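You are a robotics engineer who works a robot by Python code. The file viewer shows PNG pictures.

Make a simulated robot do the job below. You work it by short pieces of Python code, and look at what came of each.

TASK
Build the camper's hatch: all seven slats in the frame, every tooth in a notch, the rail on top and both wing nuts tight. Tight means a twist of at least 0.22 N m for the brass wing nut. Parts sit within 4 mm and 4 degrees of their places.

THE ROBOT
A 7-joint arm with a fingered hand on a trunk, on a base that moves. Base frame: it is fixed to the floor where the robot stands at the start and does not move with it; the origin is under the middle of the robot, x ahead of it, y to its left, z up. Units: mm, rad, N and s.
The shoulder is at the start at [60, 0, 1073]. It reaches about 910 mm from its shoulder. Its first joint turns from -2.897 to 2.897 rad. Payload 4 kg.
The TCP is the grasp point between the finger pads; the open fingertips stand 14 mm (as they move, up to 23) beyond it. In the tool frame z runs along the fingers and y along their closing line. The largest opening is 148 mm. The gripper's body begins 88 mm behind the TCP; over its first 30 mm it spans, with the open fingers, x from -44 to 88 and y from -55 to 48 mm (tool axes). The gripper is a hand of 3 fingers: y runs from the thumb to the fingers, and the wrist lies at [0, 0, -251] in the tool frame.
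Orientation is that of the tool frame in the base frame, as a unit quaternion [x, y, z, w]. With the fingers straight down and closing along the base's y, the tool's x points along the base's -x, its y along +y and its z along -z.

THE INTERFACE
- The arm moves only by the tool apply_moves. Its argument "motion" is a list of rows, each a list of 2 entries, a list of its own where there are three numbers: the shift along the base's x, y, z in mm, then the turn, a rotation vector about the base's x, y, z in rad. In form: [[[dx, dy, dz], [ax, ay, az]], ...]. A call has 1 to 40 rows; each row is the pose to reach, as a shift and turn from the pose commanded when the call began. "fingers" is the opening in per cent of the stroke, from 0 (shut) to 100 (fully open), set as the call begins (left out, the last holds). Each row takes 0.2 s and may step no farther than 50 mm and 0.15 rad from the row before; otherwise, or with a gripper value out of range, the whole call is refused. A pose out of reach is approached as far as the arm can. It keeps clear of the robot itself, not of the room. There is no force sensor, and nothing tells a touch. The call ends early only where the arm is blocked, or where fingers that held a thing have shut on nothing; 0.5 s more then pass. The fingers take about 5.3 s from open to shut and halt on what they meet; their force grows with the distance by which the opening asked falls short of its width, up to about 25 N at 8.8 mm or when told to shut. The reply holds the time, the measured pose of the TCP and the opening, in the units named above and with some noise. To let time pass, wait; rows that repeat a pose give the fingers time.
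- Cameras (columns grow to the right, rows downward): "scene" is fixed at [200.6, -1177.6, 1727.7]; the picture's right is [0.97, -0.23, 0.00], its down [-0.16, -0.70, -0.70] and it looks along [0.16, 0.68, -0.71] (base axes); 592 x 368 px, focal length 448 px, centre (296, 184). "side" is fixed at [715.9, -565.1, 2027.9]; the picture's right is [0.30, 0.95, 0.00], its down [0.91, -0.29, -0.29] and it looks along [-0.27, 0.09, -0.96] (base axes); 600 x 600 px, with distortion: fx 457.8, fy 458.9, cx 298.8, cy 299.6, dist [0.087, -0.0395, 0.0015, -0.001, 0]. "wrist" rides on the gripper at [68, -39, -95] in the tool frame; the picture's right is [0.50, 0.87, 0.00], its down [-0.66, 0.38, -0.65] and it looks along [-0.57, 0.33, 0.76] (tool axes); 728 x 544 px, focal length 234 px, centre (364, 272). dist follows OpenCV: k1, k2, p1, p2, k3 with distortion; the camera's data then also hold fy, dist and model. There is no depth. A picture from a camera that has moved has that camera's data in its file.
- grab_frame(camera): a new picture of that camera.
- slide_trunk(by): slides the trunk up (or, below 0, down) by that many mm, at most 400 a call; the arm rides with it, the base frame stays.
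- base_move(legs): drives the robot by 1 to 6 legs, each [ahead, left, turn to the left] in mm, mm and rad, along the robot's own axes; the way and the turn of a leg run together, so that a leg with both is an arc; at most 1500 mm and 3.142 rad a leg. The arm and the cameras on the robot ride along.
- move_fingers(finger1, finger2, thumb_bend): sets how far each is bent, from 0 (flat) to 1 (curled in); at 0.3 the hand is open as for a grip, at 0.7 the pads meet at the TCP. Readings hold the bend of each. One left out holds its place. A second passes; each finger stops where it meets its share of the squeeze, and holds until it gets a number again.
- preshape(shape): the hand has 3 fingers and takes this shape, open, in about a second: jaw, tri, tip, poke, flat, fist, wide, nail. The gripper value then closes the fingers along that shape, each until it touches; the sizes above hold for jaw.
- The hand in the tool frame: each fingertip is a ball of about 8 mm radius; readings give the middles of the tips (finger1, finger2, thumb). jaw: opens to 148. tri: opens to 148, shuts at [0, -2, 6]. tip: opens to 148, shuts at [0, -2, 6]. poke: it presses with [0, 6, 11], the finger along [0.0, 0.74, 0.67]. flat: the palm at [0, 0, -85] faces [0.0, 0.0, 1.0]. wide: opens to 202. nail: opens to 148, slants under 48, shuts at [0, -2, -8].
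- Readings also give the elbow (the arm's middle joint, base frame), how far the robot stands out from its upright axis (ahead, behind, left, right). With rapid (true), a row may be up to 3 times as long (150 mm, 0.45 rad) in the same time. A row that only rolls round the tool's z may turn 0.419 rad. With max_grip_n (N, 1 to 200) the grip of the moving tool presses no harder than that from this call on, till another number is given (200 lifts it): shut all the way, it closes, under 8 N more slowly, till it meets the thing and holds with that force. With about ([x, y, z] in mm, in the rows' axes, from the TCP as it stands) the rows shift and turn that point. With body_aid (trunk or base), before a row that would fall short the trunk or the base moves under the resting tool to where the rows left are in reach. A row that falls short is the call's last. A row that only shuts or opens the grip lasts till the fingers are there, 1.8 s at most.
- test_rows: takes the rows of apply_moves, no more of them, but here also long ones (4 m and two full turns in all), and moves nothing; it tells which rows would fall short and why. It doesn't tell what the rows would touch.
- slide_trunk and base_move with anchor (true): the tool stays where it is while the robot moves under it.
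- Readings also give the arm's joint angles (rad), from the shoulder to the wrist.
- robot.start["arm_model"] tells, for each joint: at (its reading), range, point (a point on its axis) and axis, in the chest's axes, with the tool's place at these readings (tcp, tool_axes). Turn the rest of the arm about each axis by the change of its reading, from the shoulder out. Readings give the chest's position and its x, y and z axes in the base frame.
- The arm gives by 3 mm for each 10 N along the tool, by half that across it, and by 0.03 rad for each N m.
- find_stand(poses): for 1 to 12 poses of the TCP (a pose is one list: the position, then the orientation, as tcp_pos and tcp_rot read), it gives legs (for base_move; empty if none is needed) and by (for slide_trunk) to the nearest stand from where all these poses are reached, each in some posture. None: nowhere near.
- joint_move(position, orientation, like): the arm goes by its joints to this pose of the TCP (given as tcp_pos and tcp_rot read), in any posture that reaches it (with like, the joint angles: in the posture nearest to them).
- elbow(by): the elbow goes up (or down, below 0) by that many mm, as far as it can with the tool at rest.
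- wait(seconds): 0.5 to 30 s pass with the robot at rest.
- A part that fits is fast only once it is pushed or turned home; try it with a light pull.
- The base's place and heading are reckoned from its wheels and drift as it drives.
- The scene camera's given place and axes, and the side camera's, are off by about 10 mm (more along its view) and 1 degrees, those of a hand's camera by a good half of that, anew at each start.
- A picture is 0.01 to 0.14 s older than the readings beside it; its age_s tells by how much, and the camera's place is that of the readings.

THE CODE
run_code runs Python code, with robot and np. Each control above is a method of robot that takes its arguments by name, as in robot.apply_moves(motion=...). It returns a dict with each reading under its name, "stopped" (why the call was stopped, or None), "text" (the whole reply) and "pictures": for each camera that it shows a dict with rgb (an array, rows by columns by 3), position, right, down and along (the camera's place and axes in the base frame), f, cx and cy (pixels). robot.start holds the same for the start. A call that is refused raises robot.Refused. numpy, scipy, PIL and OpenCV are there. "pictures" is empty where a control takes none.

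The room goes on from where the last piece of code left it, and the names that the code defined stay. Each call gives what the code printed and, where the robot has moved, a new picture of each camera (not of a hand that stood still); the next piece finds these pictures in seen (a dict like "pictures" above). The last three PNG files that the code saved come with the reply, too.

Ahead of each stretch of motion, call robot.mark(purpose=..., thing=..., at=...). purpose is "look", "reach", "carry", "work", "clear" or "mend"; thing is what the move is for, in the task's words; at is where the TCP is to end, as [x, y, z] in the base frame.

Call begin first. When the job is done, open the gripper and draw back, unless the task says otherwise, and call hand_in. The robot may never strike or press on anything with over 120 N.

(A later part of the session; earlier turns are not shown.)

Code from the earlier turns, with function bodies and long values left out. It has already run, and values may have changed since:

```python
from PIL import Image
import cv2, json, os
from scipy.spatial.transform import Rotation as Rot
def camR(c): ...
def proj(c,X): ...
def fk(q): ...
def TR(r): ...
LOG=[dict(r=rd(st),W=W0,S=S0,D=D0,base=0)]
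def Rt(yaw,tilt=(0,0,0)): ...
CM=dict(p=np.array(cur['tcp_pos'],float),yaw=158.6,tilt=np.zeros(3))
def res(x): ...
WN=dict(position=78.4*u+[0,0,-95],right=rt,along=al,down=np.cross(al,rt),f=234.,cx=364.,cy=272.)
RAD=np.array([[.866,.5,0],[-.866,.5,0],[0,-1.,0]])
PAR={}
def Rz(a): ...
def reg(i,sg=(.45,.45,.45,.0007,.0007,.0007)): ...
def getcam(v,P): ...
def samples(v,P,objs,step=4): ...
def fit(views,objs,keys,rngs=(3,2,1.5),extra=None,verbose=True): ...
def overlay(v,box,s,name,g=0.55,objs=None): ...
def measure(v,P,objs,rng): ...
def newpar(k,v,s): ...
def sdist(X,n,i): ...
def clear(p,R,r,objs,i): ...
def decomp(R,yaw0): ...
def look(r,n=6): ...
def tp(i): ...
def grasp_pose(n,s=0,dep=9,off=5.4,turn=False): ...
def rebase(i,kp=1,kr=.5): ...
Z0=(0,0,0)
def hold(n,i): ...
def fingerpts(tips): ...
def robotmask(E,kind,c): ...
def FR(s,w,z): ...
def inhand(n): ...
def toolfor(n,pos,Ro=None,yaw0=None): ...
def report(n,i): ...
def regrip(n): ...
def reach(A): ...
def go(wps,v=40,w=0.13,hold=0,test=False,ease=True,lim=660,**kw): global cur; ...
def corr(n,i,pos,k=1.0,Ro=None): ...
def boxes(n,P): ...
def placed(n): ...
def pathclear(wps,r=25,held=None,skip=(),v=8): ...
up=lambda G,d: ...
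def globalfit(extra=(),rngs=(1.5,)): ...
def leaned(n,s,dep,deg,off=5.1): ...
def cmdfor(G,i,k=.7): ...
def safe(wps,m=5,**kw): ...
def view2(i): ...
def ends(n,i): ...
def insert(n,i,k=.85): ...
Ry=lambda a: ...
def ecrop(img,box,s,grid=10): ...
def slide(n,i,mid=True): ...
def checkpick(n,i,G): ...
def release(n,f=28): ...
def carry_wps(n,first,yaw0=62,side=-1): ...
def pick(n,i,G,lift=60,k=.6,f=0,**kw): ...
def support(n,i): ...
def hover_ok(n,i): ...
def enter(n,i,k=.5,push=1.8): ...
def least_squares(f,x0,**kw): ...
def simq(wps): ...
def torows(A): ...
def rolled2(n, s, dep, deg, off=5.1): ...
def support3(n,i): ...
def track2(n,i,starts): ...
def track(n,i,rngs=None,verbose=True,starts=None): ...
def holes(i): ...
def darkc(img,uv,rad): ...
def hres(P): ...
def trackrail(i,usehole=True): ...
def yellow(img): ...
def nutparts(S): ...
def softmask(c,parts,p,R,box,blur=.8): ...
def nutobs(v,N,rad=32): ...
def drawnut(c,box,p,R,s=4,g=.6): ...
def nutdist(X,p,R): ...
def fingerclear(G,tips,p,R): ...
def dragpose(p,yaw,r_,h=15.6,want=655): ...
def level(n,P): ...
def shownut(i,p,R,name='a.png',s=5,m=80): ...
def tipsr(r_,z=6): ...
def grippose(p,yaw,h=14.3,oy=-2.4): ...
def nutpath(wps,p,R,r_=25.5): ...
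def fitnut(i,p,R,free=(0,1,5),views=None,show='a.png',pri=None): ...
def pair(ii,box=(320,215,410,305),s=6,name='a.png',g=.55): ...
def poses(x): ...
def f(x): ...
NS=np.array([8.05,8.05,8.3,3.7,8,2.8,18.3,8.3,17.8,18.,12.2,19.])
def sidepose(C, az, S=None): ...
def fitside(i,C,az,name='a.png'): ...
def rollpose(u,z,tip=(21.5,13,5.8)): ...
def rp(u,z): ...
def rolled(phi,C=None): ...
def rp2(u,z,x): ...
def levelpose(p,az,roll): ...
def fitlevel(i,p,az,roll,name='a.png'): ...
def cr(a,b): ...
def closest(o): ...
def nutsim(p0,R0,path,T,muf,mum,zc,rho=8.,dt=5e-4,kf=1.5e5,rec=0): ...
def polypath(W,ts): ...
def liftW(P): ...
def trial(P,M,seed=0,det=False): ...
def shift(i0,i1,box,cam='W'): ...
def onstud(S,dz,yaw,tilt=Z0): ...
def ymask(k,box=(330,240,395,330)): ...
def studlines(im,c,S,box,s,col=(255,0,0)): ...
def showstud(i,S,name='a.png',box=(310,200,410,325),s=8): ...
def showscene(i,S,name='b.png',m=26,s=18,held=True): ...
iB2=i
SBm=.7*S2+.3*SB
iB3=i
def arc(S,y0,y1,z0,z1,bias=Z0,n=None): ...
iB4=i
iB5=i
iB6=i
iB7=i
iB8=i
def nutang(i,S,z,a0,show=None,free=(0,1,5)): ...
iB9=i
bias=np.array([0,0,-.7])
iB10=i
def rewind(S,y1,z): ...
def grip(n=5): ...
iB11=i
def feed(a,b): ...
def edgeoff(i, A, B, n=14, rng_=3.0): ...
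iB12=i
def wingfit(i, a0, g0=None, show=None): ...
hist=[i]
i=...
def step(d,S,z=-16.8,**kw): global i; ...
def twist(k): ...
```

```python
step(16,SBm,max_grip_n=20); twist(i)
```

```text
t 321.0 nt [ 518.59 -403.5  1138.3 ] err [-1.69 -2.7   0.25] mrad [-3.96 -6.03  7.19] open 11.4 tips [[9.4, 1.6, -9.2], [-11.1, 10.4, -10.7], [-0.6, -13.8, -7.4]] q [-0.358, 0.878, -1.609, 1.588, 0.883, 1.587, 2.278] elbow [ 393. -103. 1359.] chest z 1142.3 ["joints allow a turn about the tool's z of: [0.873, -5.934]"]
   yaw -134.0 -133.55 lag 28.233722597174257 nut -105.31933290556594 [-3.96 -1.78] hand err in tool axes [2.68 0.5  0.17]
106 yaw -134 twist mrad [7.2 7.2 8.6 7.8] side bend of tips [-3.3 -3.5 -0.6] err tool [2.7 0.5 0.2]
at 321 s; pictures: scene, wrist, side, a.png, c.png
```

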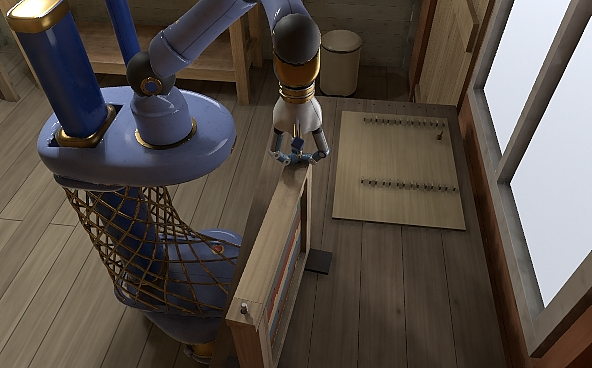

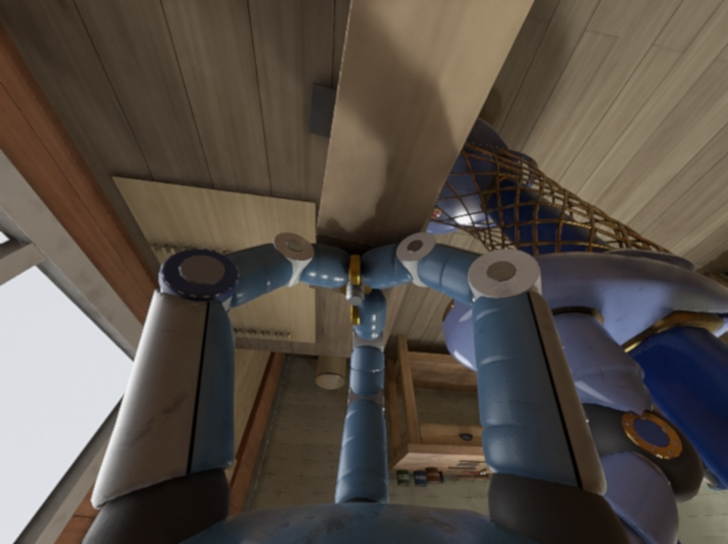

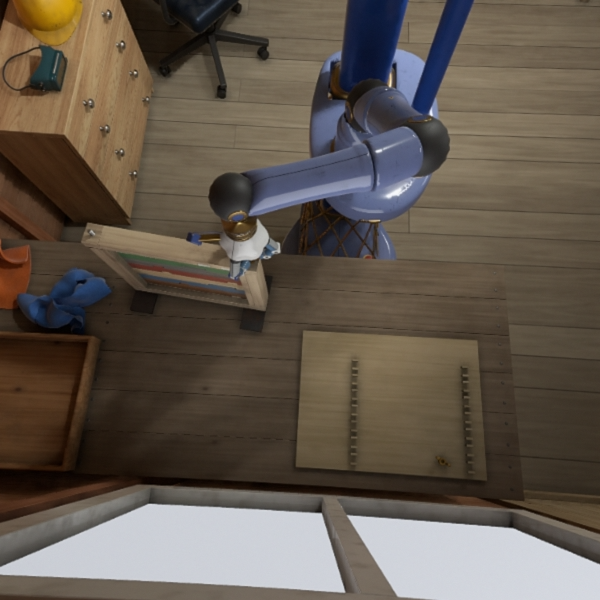

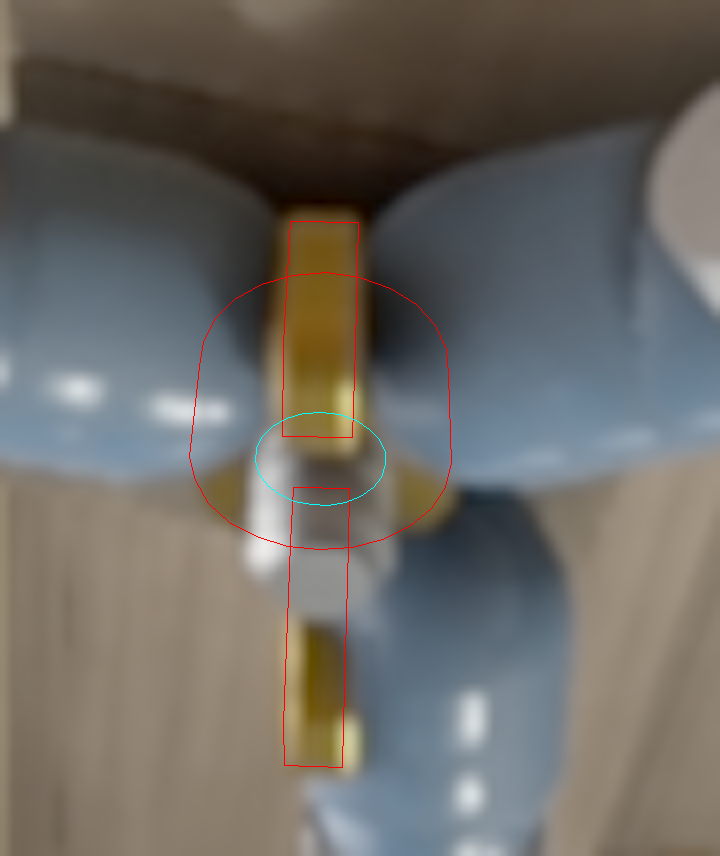

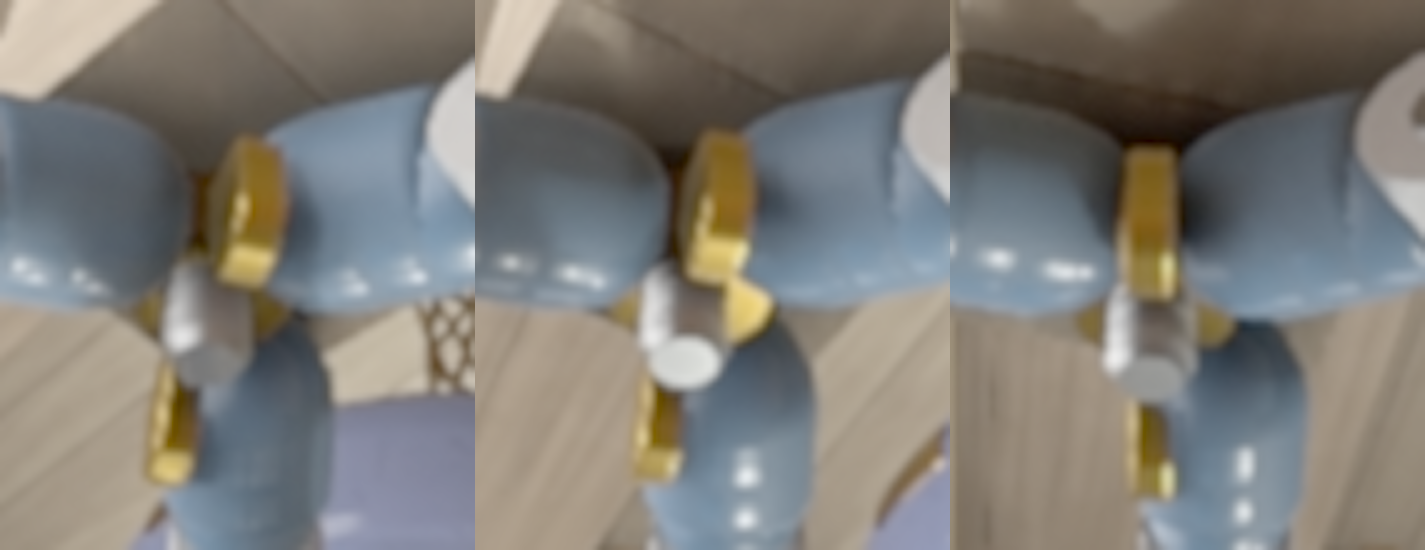

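```python
aN=-104.5; r2=18.8; gp_hub=np.array([-1.2,-1.6,-2.45]); gp_two=np.array([-.433*r2,-.25*r2,-2.45]); gp=gp_two; bias=np.array([0,0,-.4])
G2=onstud(SBm,-12.6,aN-19)
r=go([(CM['p']*.9+.1*G2[0],CM['yaw']+5,Z0),(G2[0]+bias,G2[1],Z0)],v=3,w=.05,fingers=(2*r2-16)/1.48,max_grip_n=200)
def wing2(i,S,a0,show='a.png',zb=-18.1):
    P_,R_=tp(i); y_,_=decomp(R_,float(LOG[i]['cm']['yaw'])); c=getcam(('W',i),PAR); u=proj(c,S+[0,0,-8])[0].astype(int); box=(u[0]-48,u[1]-48,u[0]+48,u[1]+48); rgb=c['rgb'][box[1]:box[3],box[0]:box[2]]; y=yellow(rgb)
    w=1.-cv2.dilate((rgb[...,2]>rgb[...,0]*.93).astype(np.uint8),np.ones((3,3),np.uint8)); w=w*(rgb[...,0]>45); parts=nutparts(NS); pose=lambda x:(S+np.r_[x[:2],zb],Rz(x[2]/20))
    s=min((least_squares(lambda x:((softmask(c,parts,*pose(x),box)-y)*w).ravel(),np.array([0,0,np.radians(a)*20])) for a in (a0,a0-10)),key=lambda s:s.cost)
    if show: Image.fromarray(drawnut(c,(u[0]-65,u[1]-60,u[0]+65,u[1]+60),*pose(s.x),7,.6)).save(show)
    print('   hand',round(y_,2),'nut',round(np.degrees(s.x[2]/20),1),'offset',s.x[:2]); return np.degrees(s.x[2]/20)
i=look(r,10); hist=[i]; aN=wing2(i,SBm,aN); twist(i)
```

```text
t 322.5 nt [ 513.94 -407.3  1143.3 ] err [-0.74 -0.36  0.75] mrad [-1.76 -0.95 -5.14] open 22.6 tips [[16.1, 8.4, -8.5], [-16.0, 10.2, -9.7], [-0.2, -17.9, -7.5]] q [-0.344, 0.853, -1.597, 1.574, 0.855, 1.587, 2.11] elbow [ 387. -107. 1366.] chest z 1142.6 ["joints allow a turn about the tool's z of: [1.047, -5.76]"]
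   hand -123.76 nut -104.4 offset [0.13 0.5 ]
107 yaw -124 twist mrad [-5.1 -3.8 -4.7 -4.5] side bend of tips [-0.8 -0.8 -0.2] err tool [ 0.2  1.  -1.2]
at 323 s; pictures: scene, wrist, side, a.png
```

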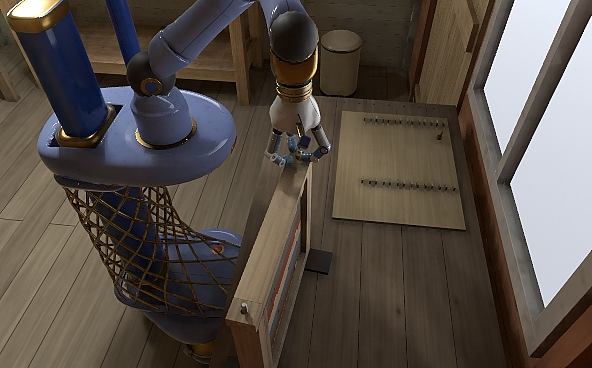

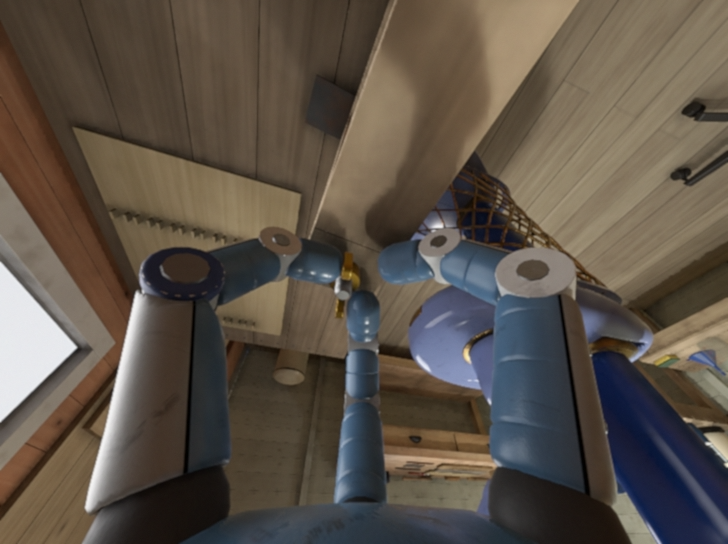

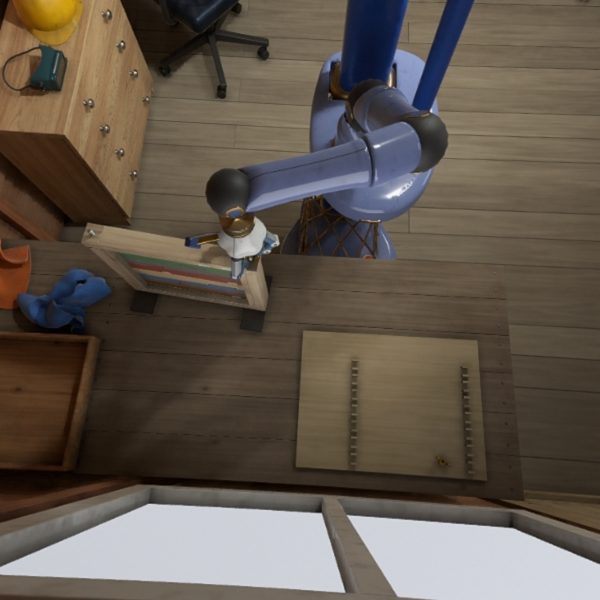

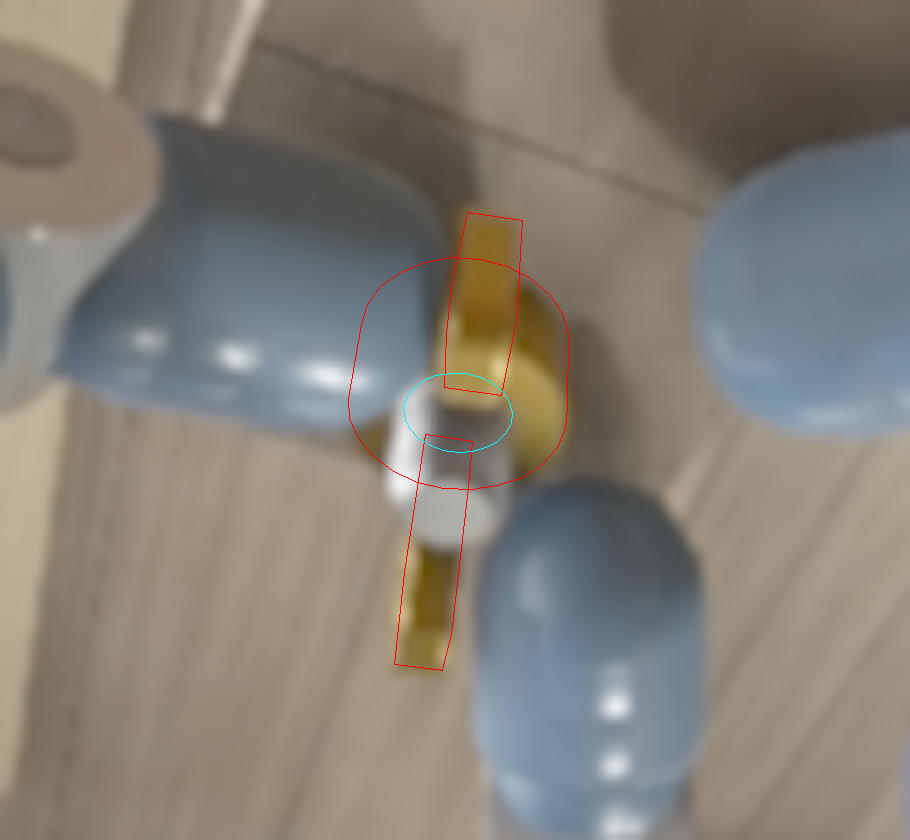

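```python
def step2(d,S,z=-12.6,**kw):
    global i,aN
    r=go(arc(S,CM['yaw'],CM['yaw']-d,z,z,bias,n=max(1,int(d/7))),w=.09,ease=False,**kw)
    i=look(r,10); hist.append(i); aN=wing2(i,S,aN-d/3); twist(i); pair(hist[-3:],(285,225,400,350),4,'c.png')
step2(25,SBm)
```

```text
t 324.0 nt [ 513.1  -403.12 1143.4 ] err [ 0.94 -0.11  0.85] mrad [-7.7  -2.17  5.17] open 22.3 tips [[16.1, 8.0, -7.6], [-14.8, 11.5, -8.2], [-0.4, -19.6, -7.6]] q [-0.358, 0.913, -1.667, 1.59, 0.911, 1.628, 2.496] elbow [ 397.  -99. 1351.] chest z 1142.6 ["joints allow a turn about the tool's z of: [0.698, -6.109]"]
   hand -148.15 nut -111.4 offset [0.59 0.91]
108 yaw -148 twist mrad [5.2 6.2 6.6 6.1] side bend of tips [-1.1 -2.6 -0.4] err tool [-0.5 -0.2 -1.1]
at 324 s; pictures: scene, wrist, side, a.png, c.png
```

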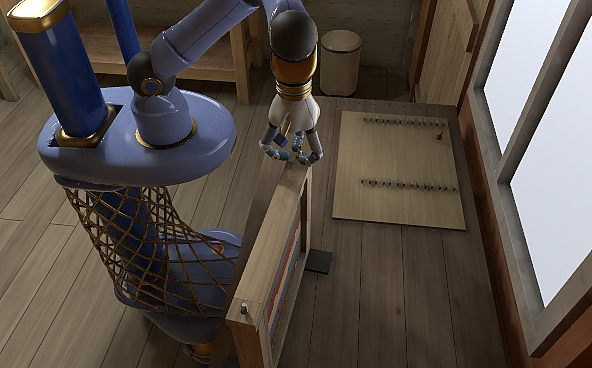

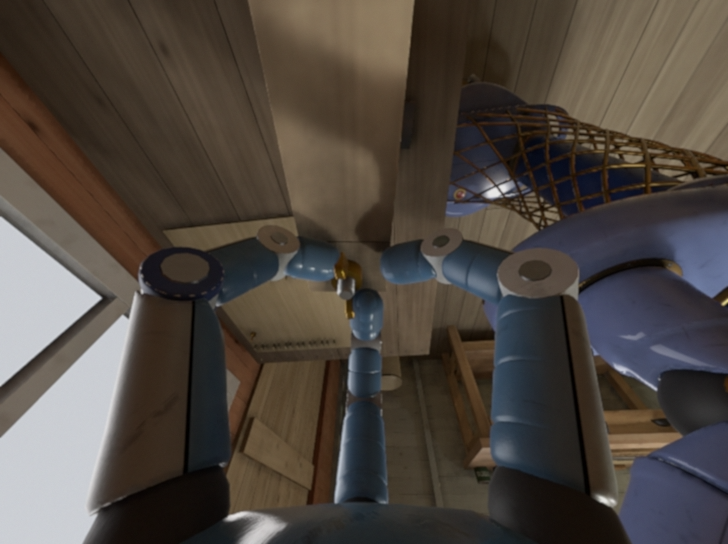

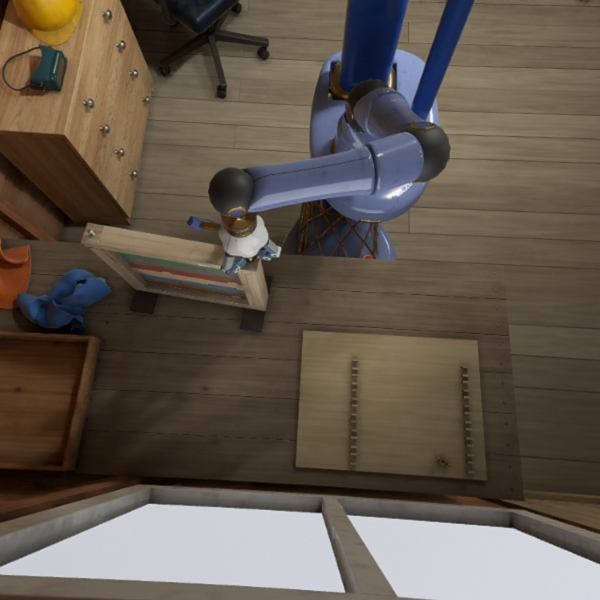

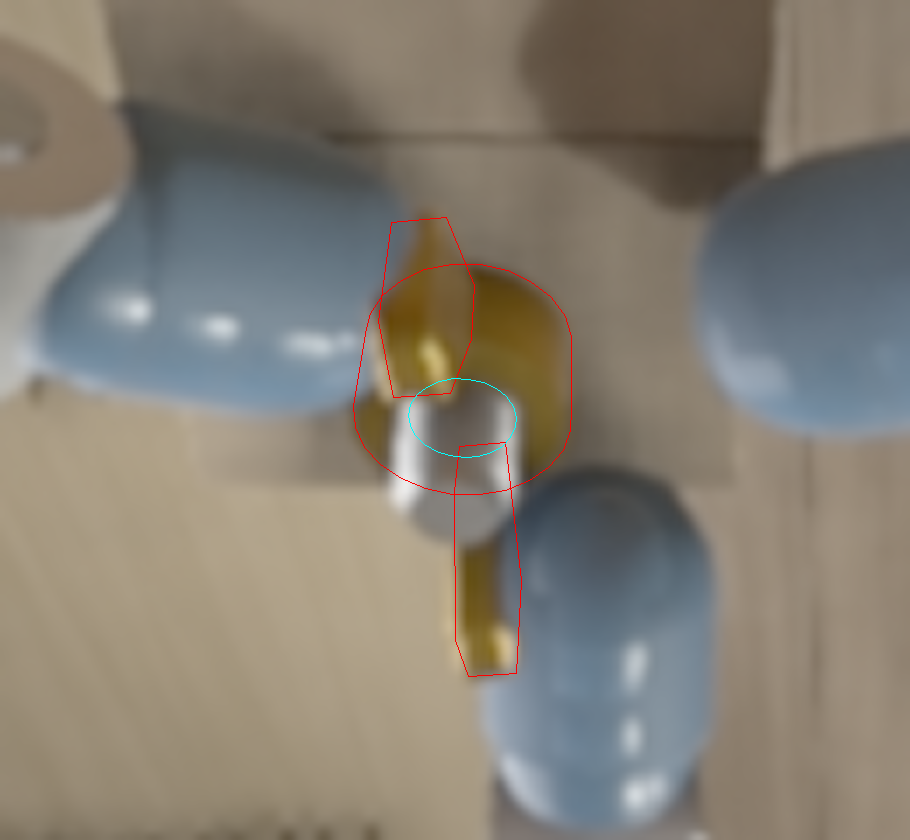

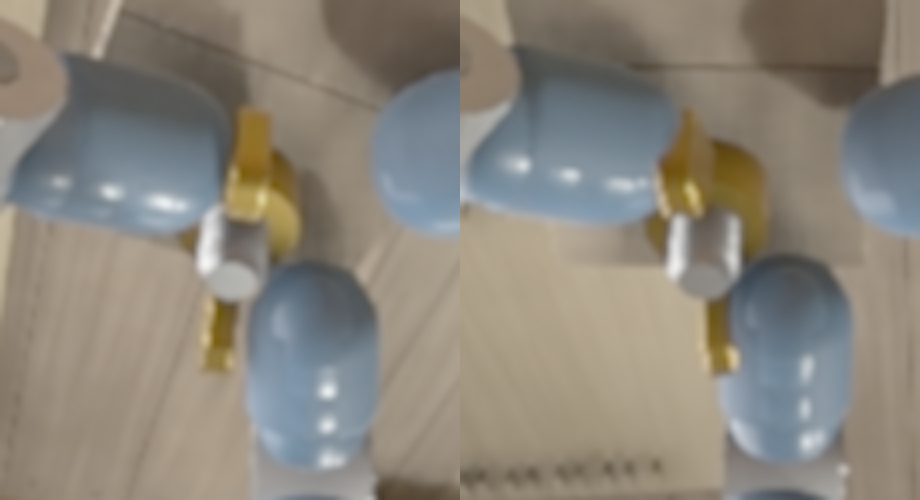

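```python
step2(15,SBm)
```

```text
t 325.0 nt [ 512.41 -401.03 1142.6 ] err [ 0.78 -0.35  0.05] mrad [-3.39 -4.53  7.13] open 22.7 tips [[16.1, 8.0, -7.6], [-14.8, 11.5, -8.2], [-0.4, -19.6, -7.6]] q [-0.358, 0.96, -1.716, 1.595, 0.955, 1.672, 2.726] elbow [ 406.  -98. 1338.] chest z 1142.5 ["joints allow a turn about the tool's z of: [0.349, -6.283]"]
   hand -163.07 nut -125.8 offset [0.59 0.29]
109 yaw -164 twist mrad [7.1 8.6 7.1 7.5] side bend of tips [-1.1 -2.6 -0.4] err tool [-0.2 -0.  -1.4]
at 325 s; pictures: scene, wrist, side, a.png, c.png
```

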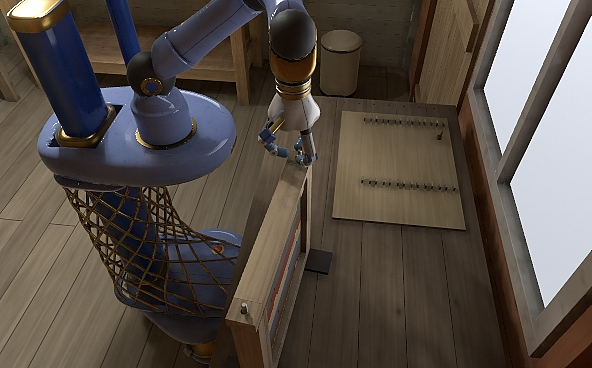

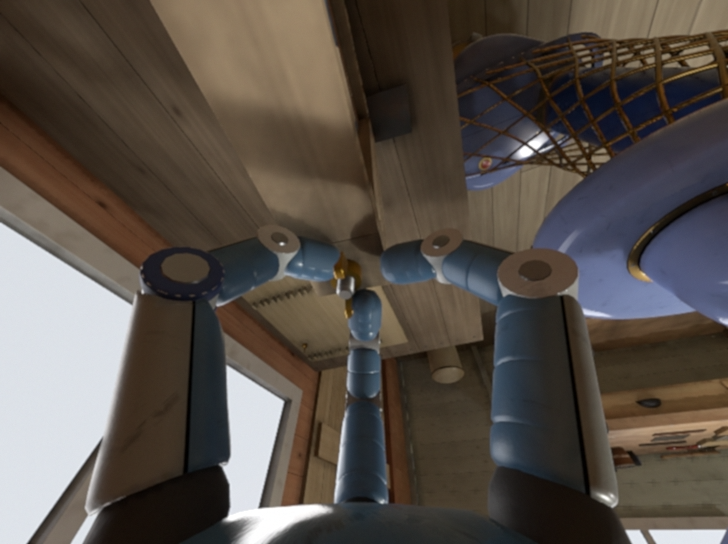

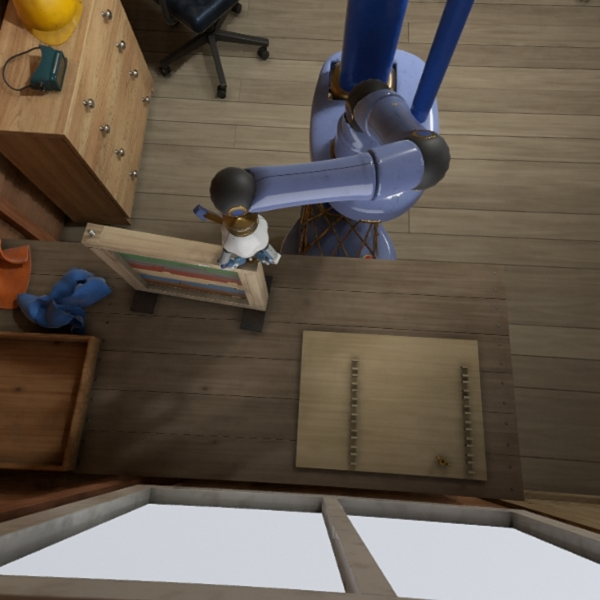

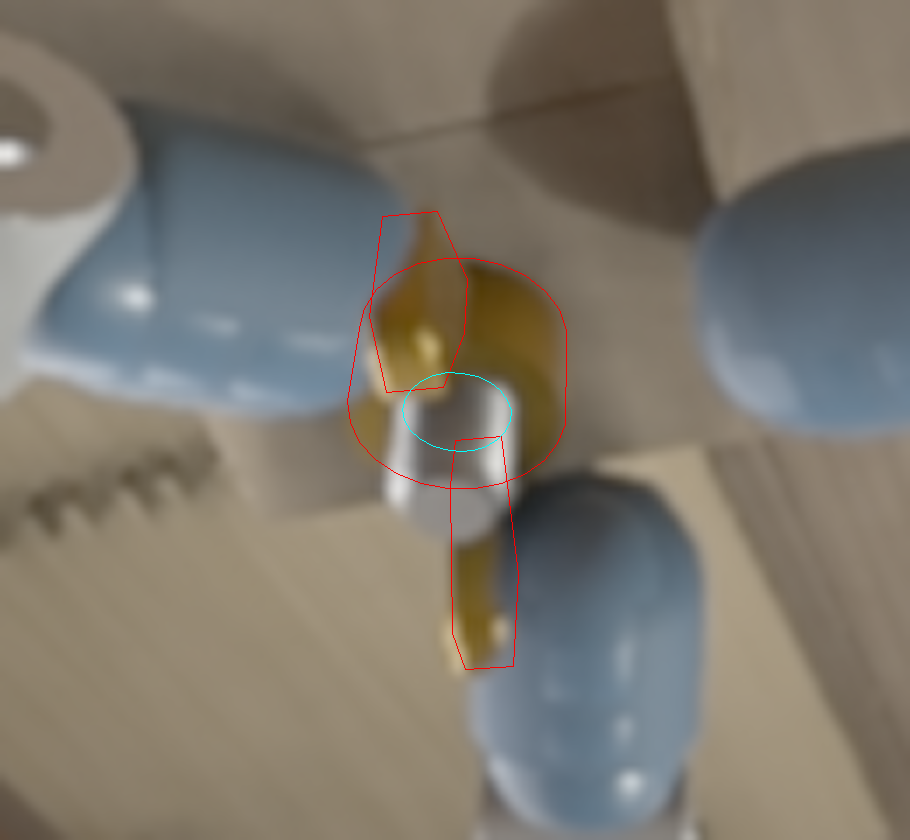

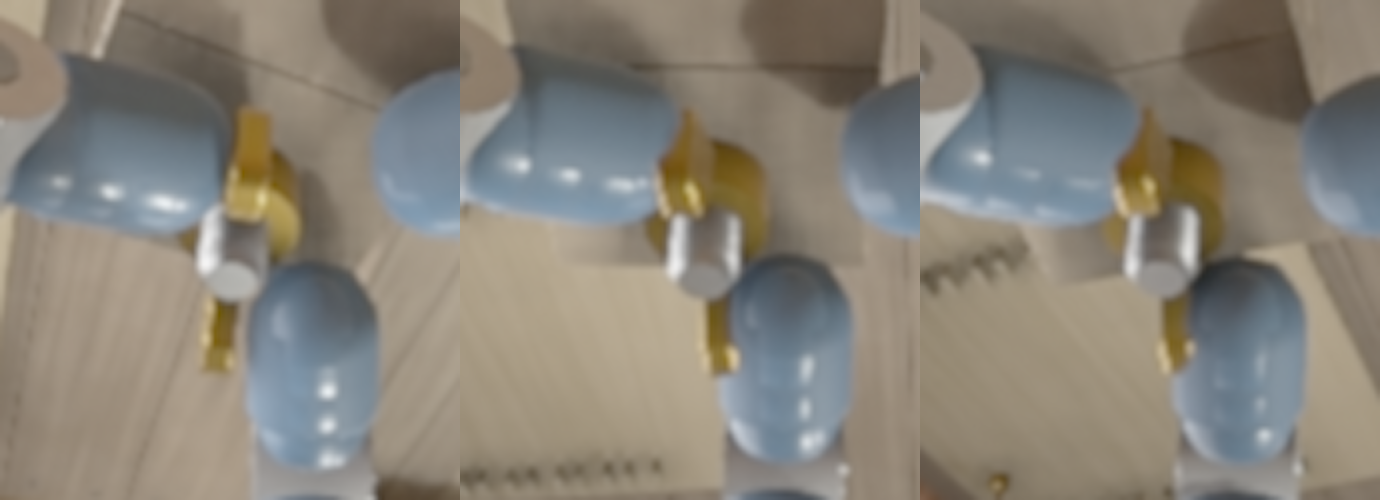

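```python
def hop(S,y1,z=-12.6):
    y0=CM['yaw']; ys=np.linspace(y0,y1,13); hs=np.interp(ys-y0,[0,12,70,y1-y0-22,y1-y0],[0,0,21,21,19]); W_=[(onstud(S,z+h,y)[0]+bias,y,Z0) for y,h in zip(ys[1:],hs[1:])]
    return go(W_+[(onstud(S,z+6,y1)[0]+bias,y1,Z0),(onstud(S,z,y1-12)[0]+bias,y1-12,Z0)],v=9,w=.33)
iT0=i; aN+=180
r=hop(SBm,aN-4)
i=look(r,10); iZ=i; hist=[i]; aN=wing2(i,SBm,aN); twist(i)
step2(45,SBm)
```

```text
Traceback (most recent call last):
  File "code131", line 5, in <module>
    r=hop(SBm,aN-4)
  File "code131", line 3, in hop
    return go(W_+[(onstud(S,z+6,y1)[0]+bias,y1,Z0),(onstud(S,z,y1-12)[0]+bias,y1-12,Z0)],v=9,w=.33)
  File "code23", line 14, in go
    B=A[i:i+40]; r=robot.apply_moves(motion=torows(B),**kw); cur=rd(r)
                   ~~~~~~~~~~~~~~~~~^^^^^^^^^^^^^^^^^^^^^^^
Refused: row 2 steps farther than a row can; nothing moved
at 325 s; pictures: scene, wrist, side
```

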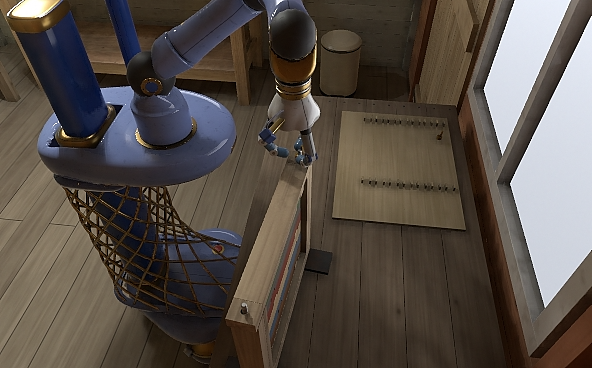

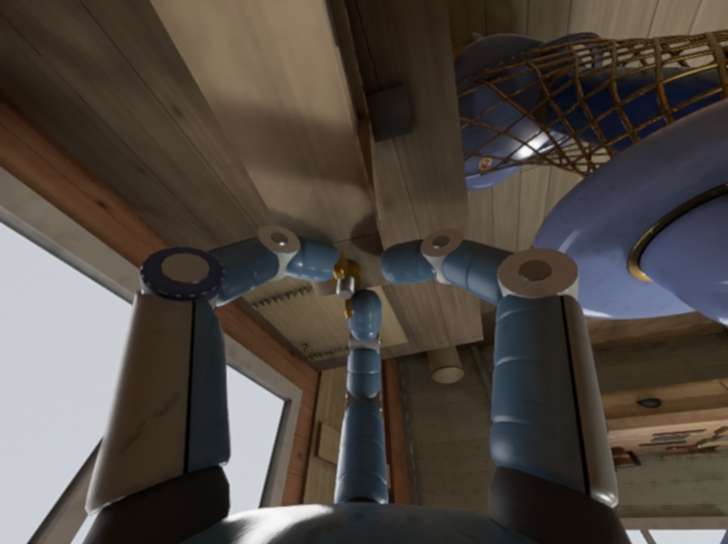

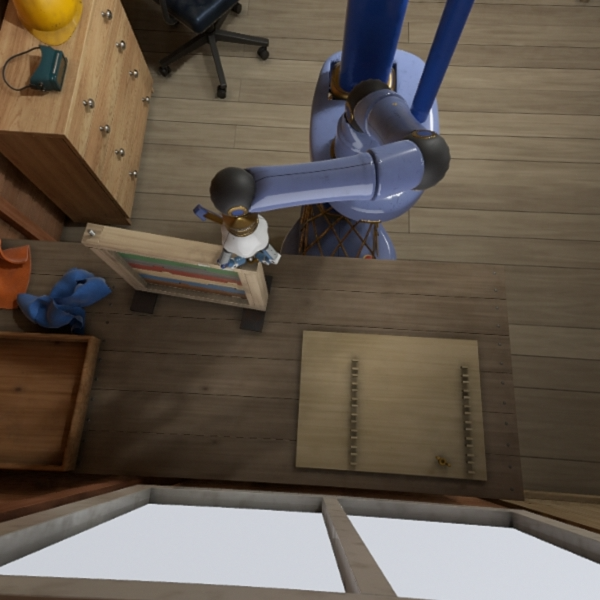

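```python
def hop(S,y1,z=-12.6):
    y0=CM['yaw']; ys=np.linspace(y0,y1,13); hs=np.interp(ys-y0,[0,12,70,y1-y0-22,y1-y0],[0,0,21,21,15]); W_=[(onstud(S,z+h,y)[0]+bias,y,Z0) for y,h in zip(ys[1:],hs[1:])]
    return go(W_+[(onstud(S,z+4,y1)[0]+bias,y1,Z0),(onstud(S,z,y1-9)[0]+bias,y1-9,Z0)],v=9,w=.146)
r=hop(SBm,aN-8)
i=look(r,10); iZ=i; hist=[i]; aN=wing2(i,SBm,aN); twist(i)
step2(45,SBm)
```

```text
t 331.4 nt [ 529.73 -396.49 1143.6 ] err [ 0.12 -1.24  1.05] mrad [3.15 3.17 1.41] open 21.9 tips [[16.1, 8.0, -7.6], [-16.4, 9.8, -7.7], [0.0, -18.9, -8.3]] q [-0.168, 0.476, -0.986, 1.536, 0.401, 1.353, -0.311] elbow [ 312. -159. 1432.] chest z 1142.7 ["joints allow a turn about the tool's z of: [3.84, -2.967]"]
   hand 37.33 nut 54.8 offset [0.02 1.3 ]
110 yaw 37 twist mrad [1.4 2.  1.9 1.8] side bend of tips [-1.1 -0.3  0. ] err tool [-0.5  0.1 -0.7]
t 333.6 nt [ 527.46 -402.91 1142.9 ] err [-2.38  0.5   0.35] mrad [ 7.98 -0.54 15.63] open 22.6 tips [[16.1, 8.0, -7.6], [-12.7, 12.9, -9.5], [0.4, -20.9, -6.5]] q [-0.227, 0.564, -1.15, 1.52, 0.52, 1.401, 0.36] elbow [ 333. -148. 1421.] chest z 1143.7 ["joints allow a turn about the tool's z of: [2.967, -3.665]"]
   hand -6.86 nut 38.4 offset [0.36 0.28]
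111 yaw -8 twist mrad [15.6 16.2 16.2 16. ] side bend of tips [-1.1 -4.8  0.4] err tool [-1.8 -0.  -1.4]
at 334 s; pictures: scene, wrist, side, a.png, c.png
```

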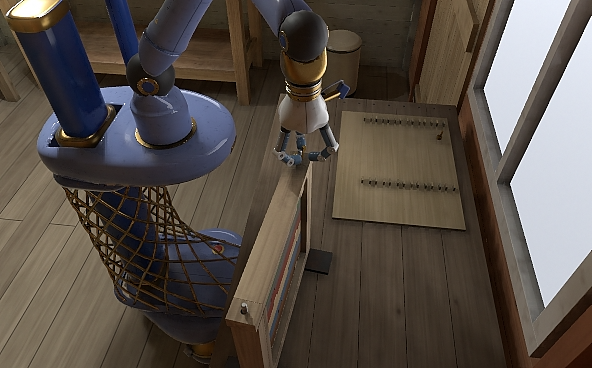

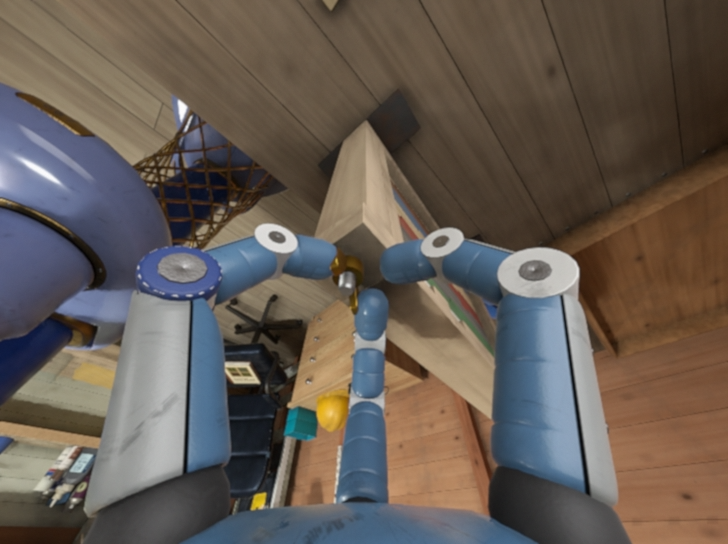

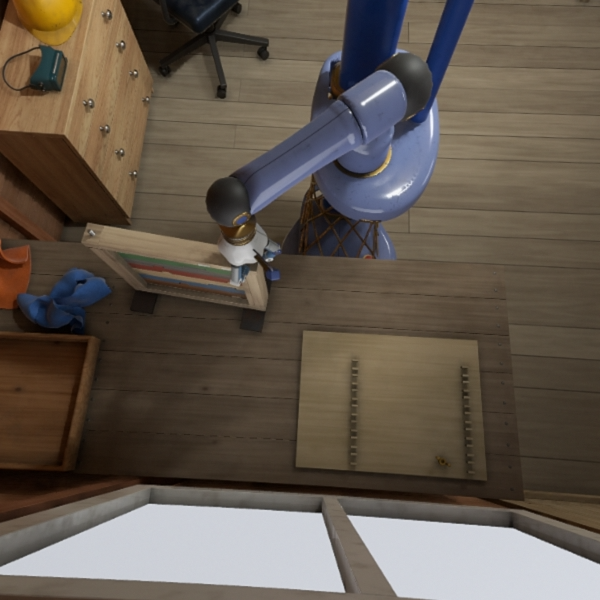

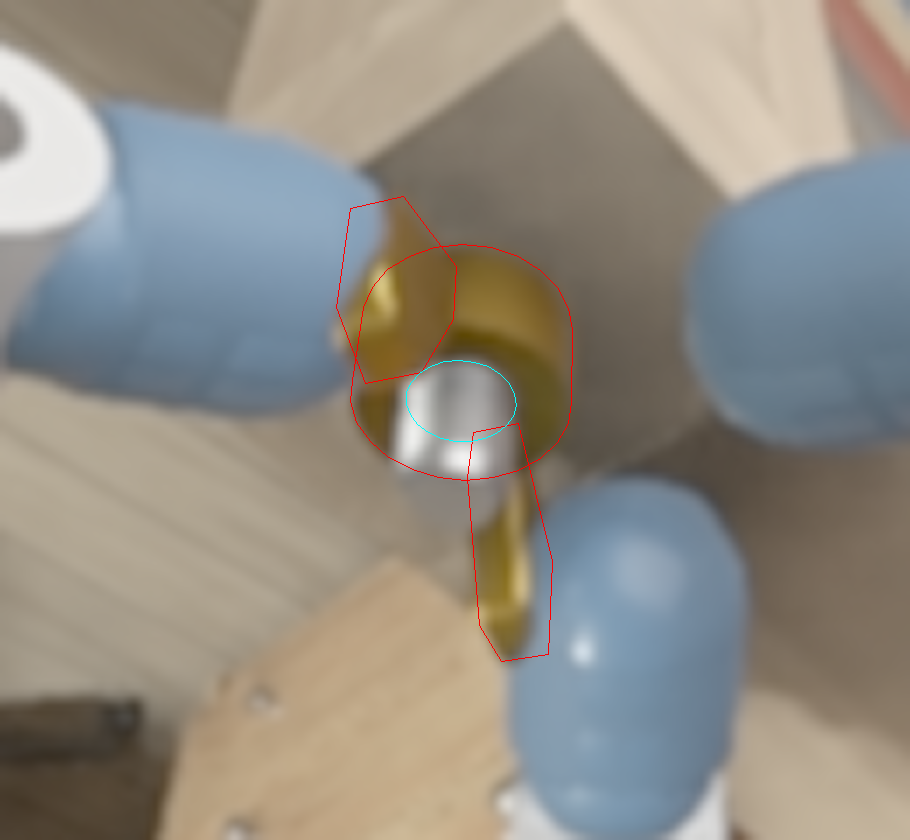

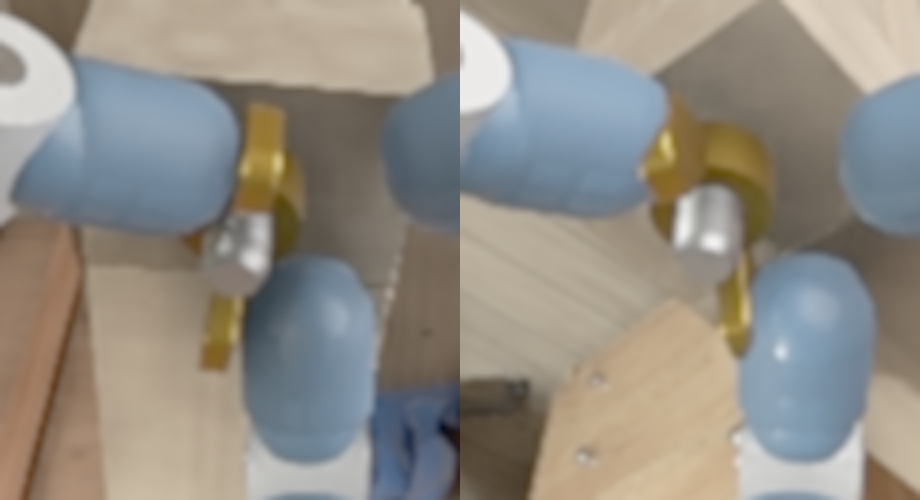

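```python
step2(7,SBm)
```

```text
t 334.5 nt [ 527.58 -403.51 1144.4 ] err [-1.73  0.76  1.85] mrad [ 3.97 -0.51 17.37] open 22.6 tips [[16.1, 8.0, -7.6], [-14.5, 13.2, -8.1], [0.4, -20.9, -6.5]] q [-0.232, 0.576, -1.173, 1.52, 0.536, 1.408, 0.464] elbow [ 334. -146. 1418.] chest z 1143.7 ["joints allow a turn about the tool's z of: [2.967, -3.84]"]
   hand -13.74 nut 30.4 offset [-0.28  0.07]
112 yaw -15 twist mrad [17.4 17.5 19.  18.1] side bend of tips [-1.1 -4.2  0.4] err tool [-1.9 -0.  -2.1]
at 335 s; pictures: scene, wrist, side, a.png, c.png
```

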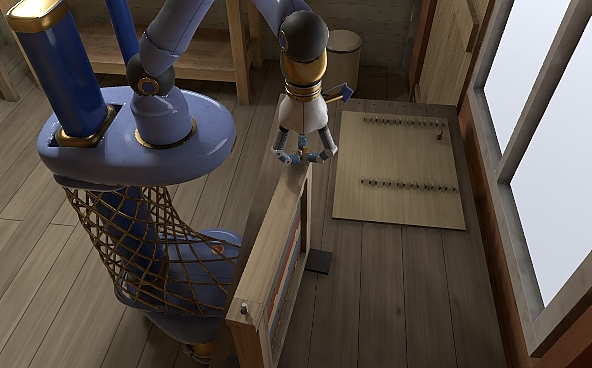

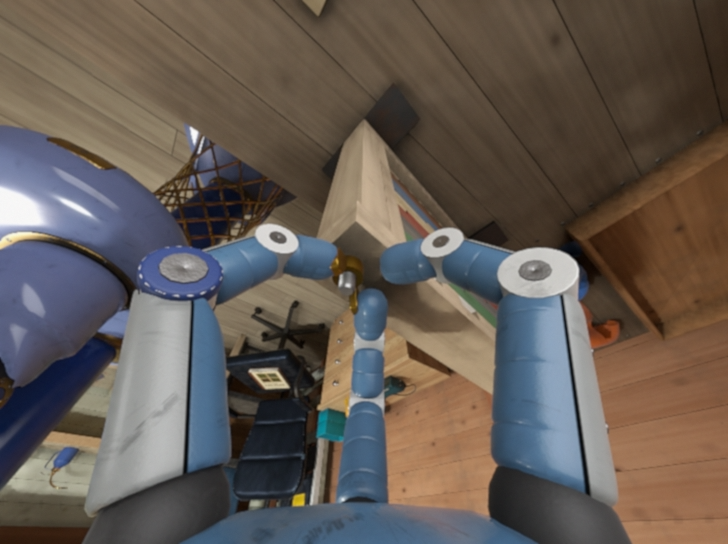

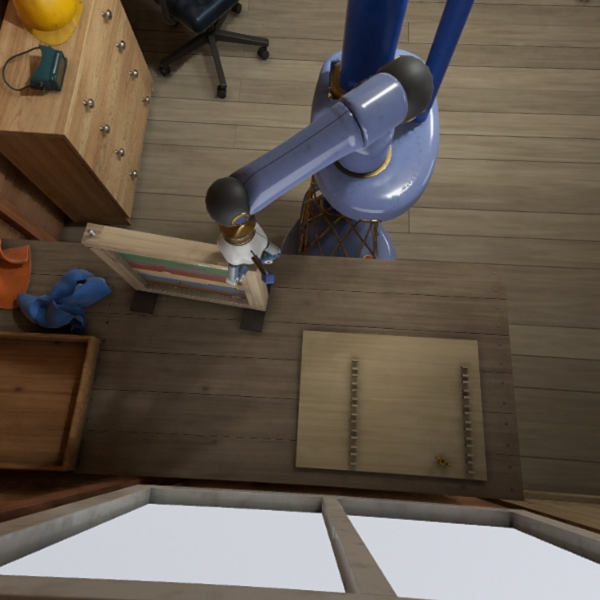

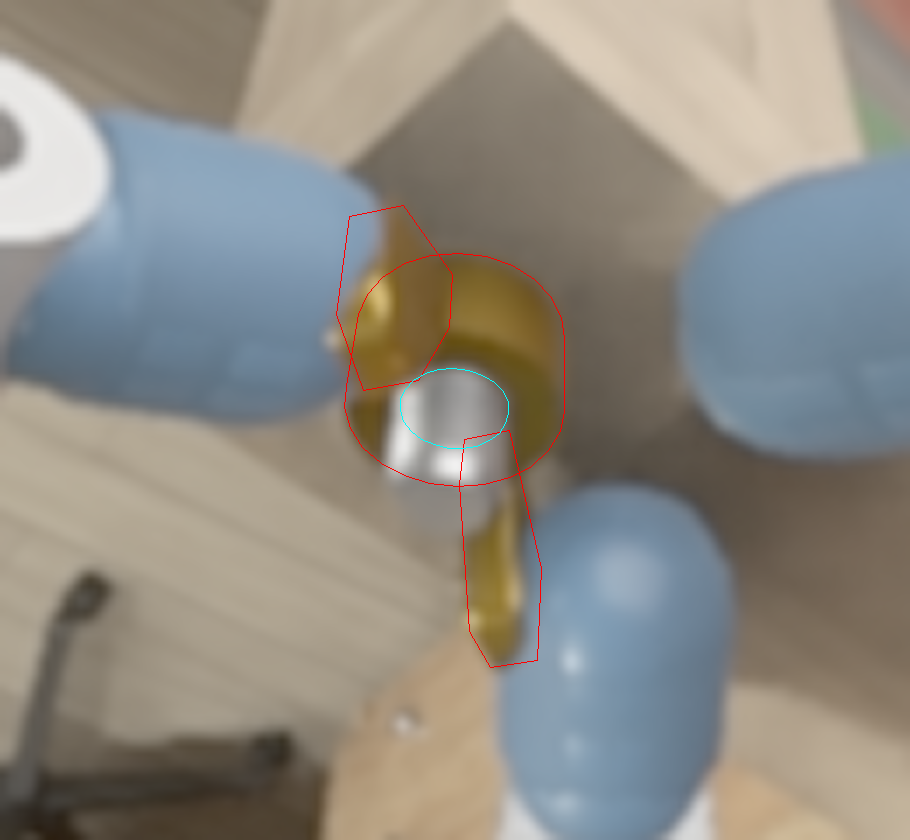

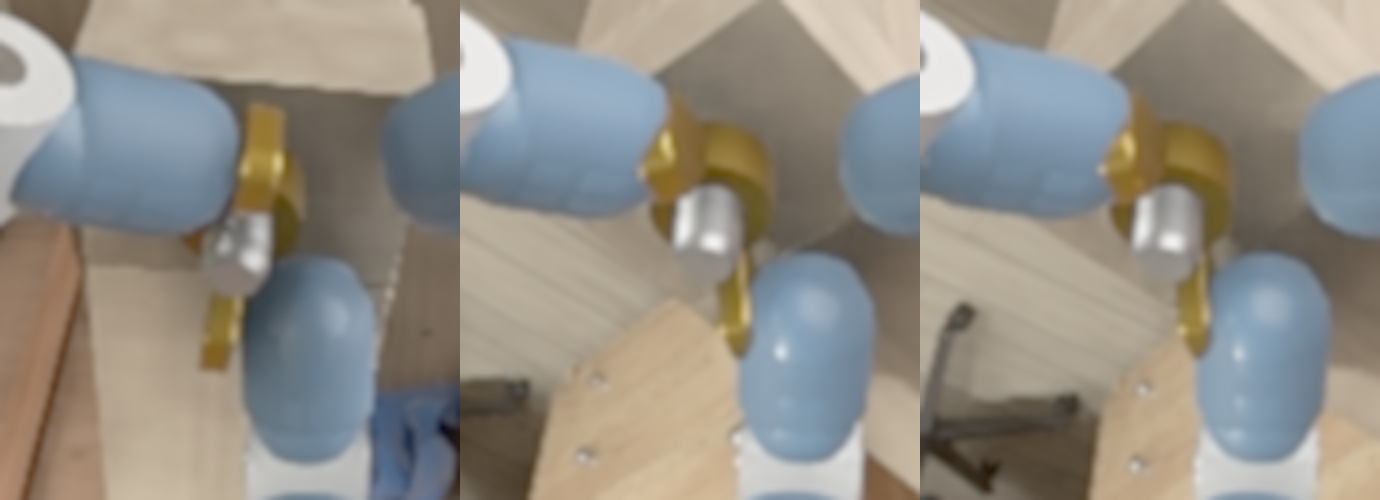

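```python
gp=gp_two+[.7,.3,0]
step2(15,SBm,z=-13.2)
```

```text
t 335.6 nt [ 527.07 -403.28 1144.  ] err [0.27 2.06 2.05] mrad [ 3.86 -1.03 26.83] open 22.6 tips [[16.1, 8.0, -7.6], [-13.5, 12.4, -8.8], [0.4, -20.9, -6.5]] q [-0.255, 0.6, -1.225, 1.525, 0.569, 1.417, 0.688] elbow [ 341. -143. 1415.] chest z 1143.7 ["joints allow a turn about the tool's z of: [2.618, -4.014]"]
   hand -28.22 nut 17.1 offset [-0.3   0.39]
113 yaw -30 twist mrad [26.8 27.  27.4 27.1] side bend of tips [-1.1 -4.   0.4] err tool [-1.3 -0.  -2.5]
at 336 s; pictures: scene, wrist, side, a.png, c.png
```

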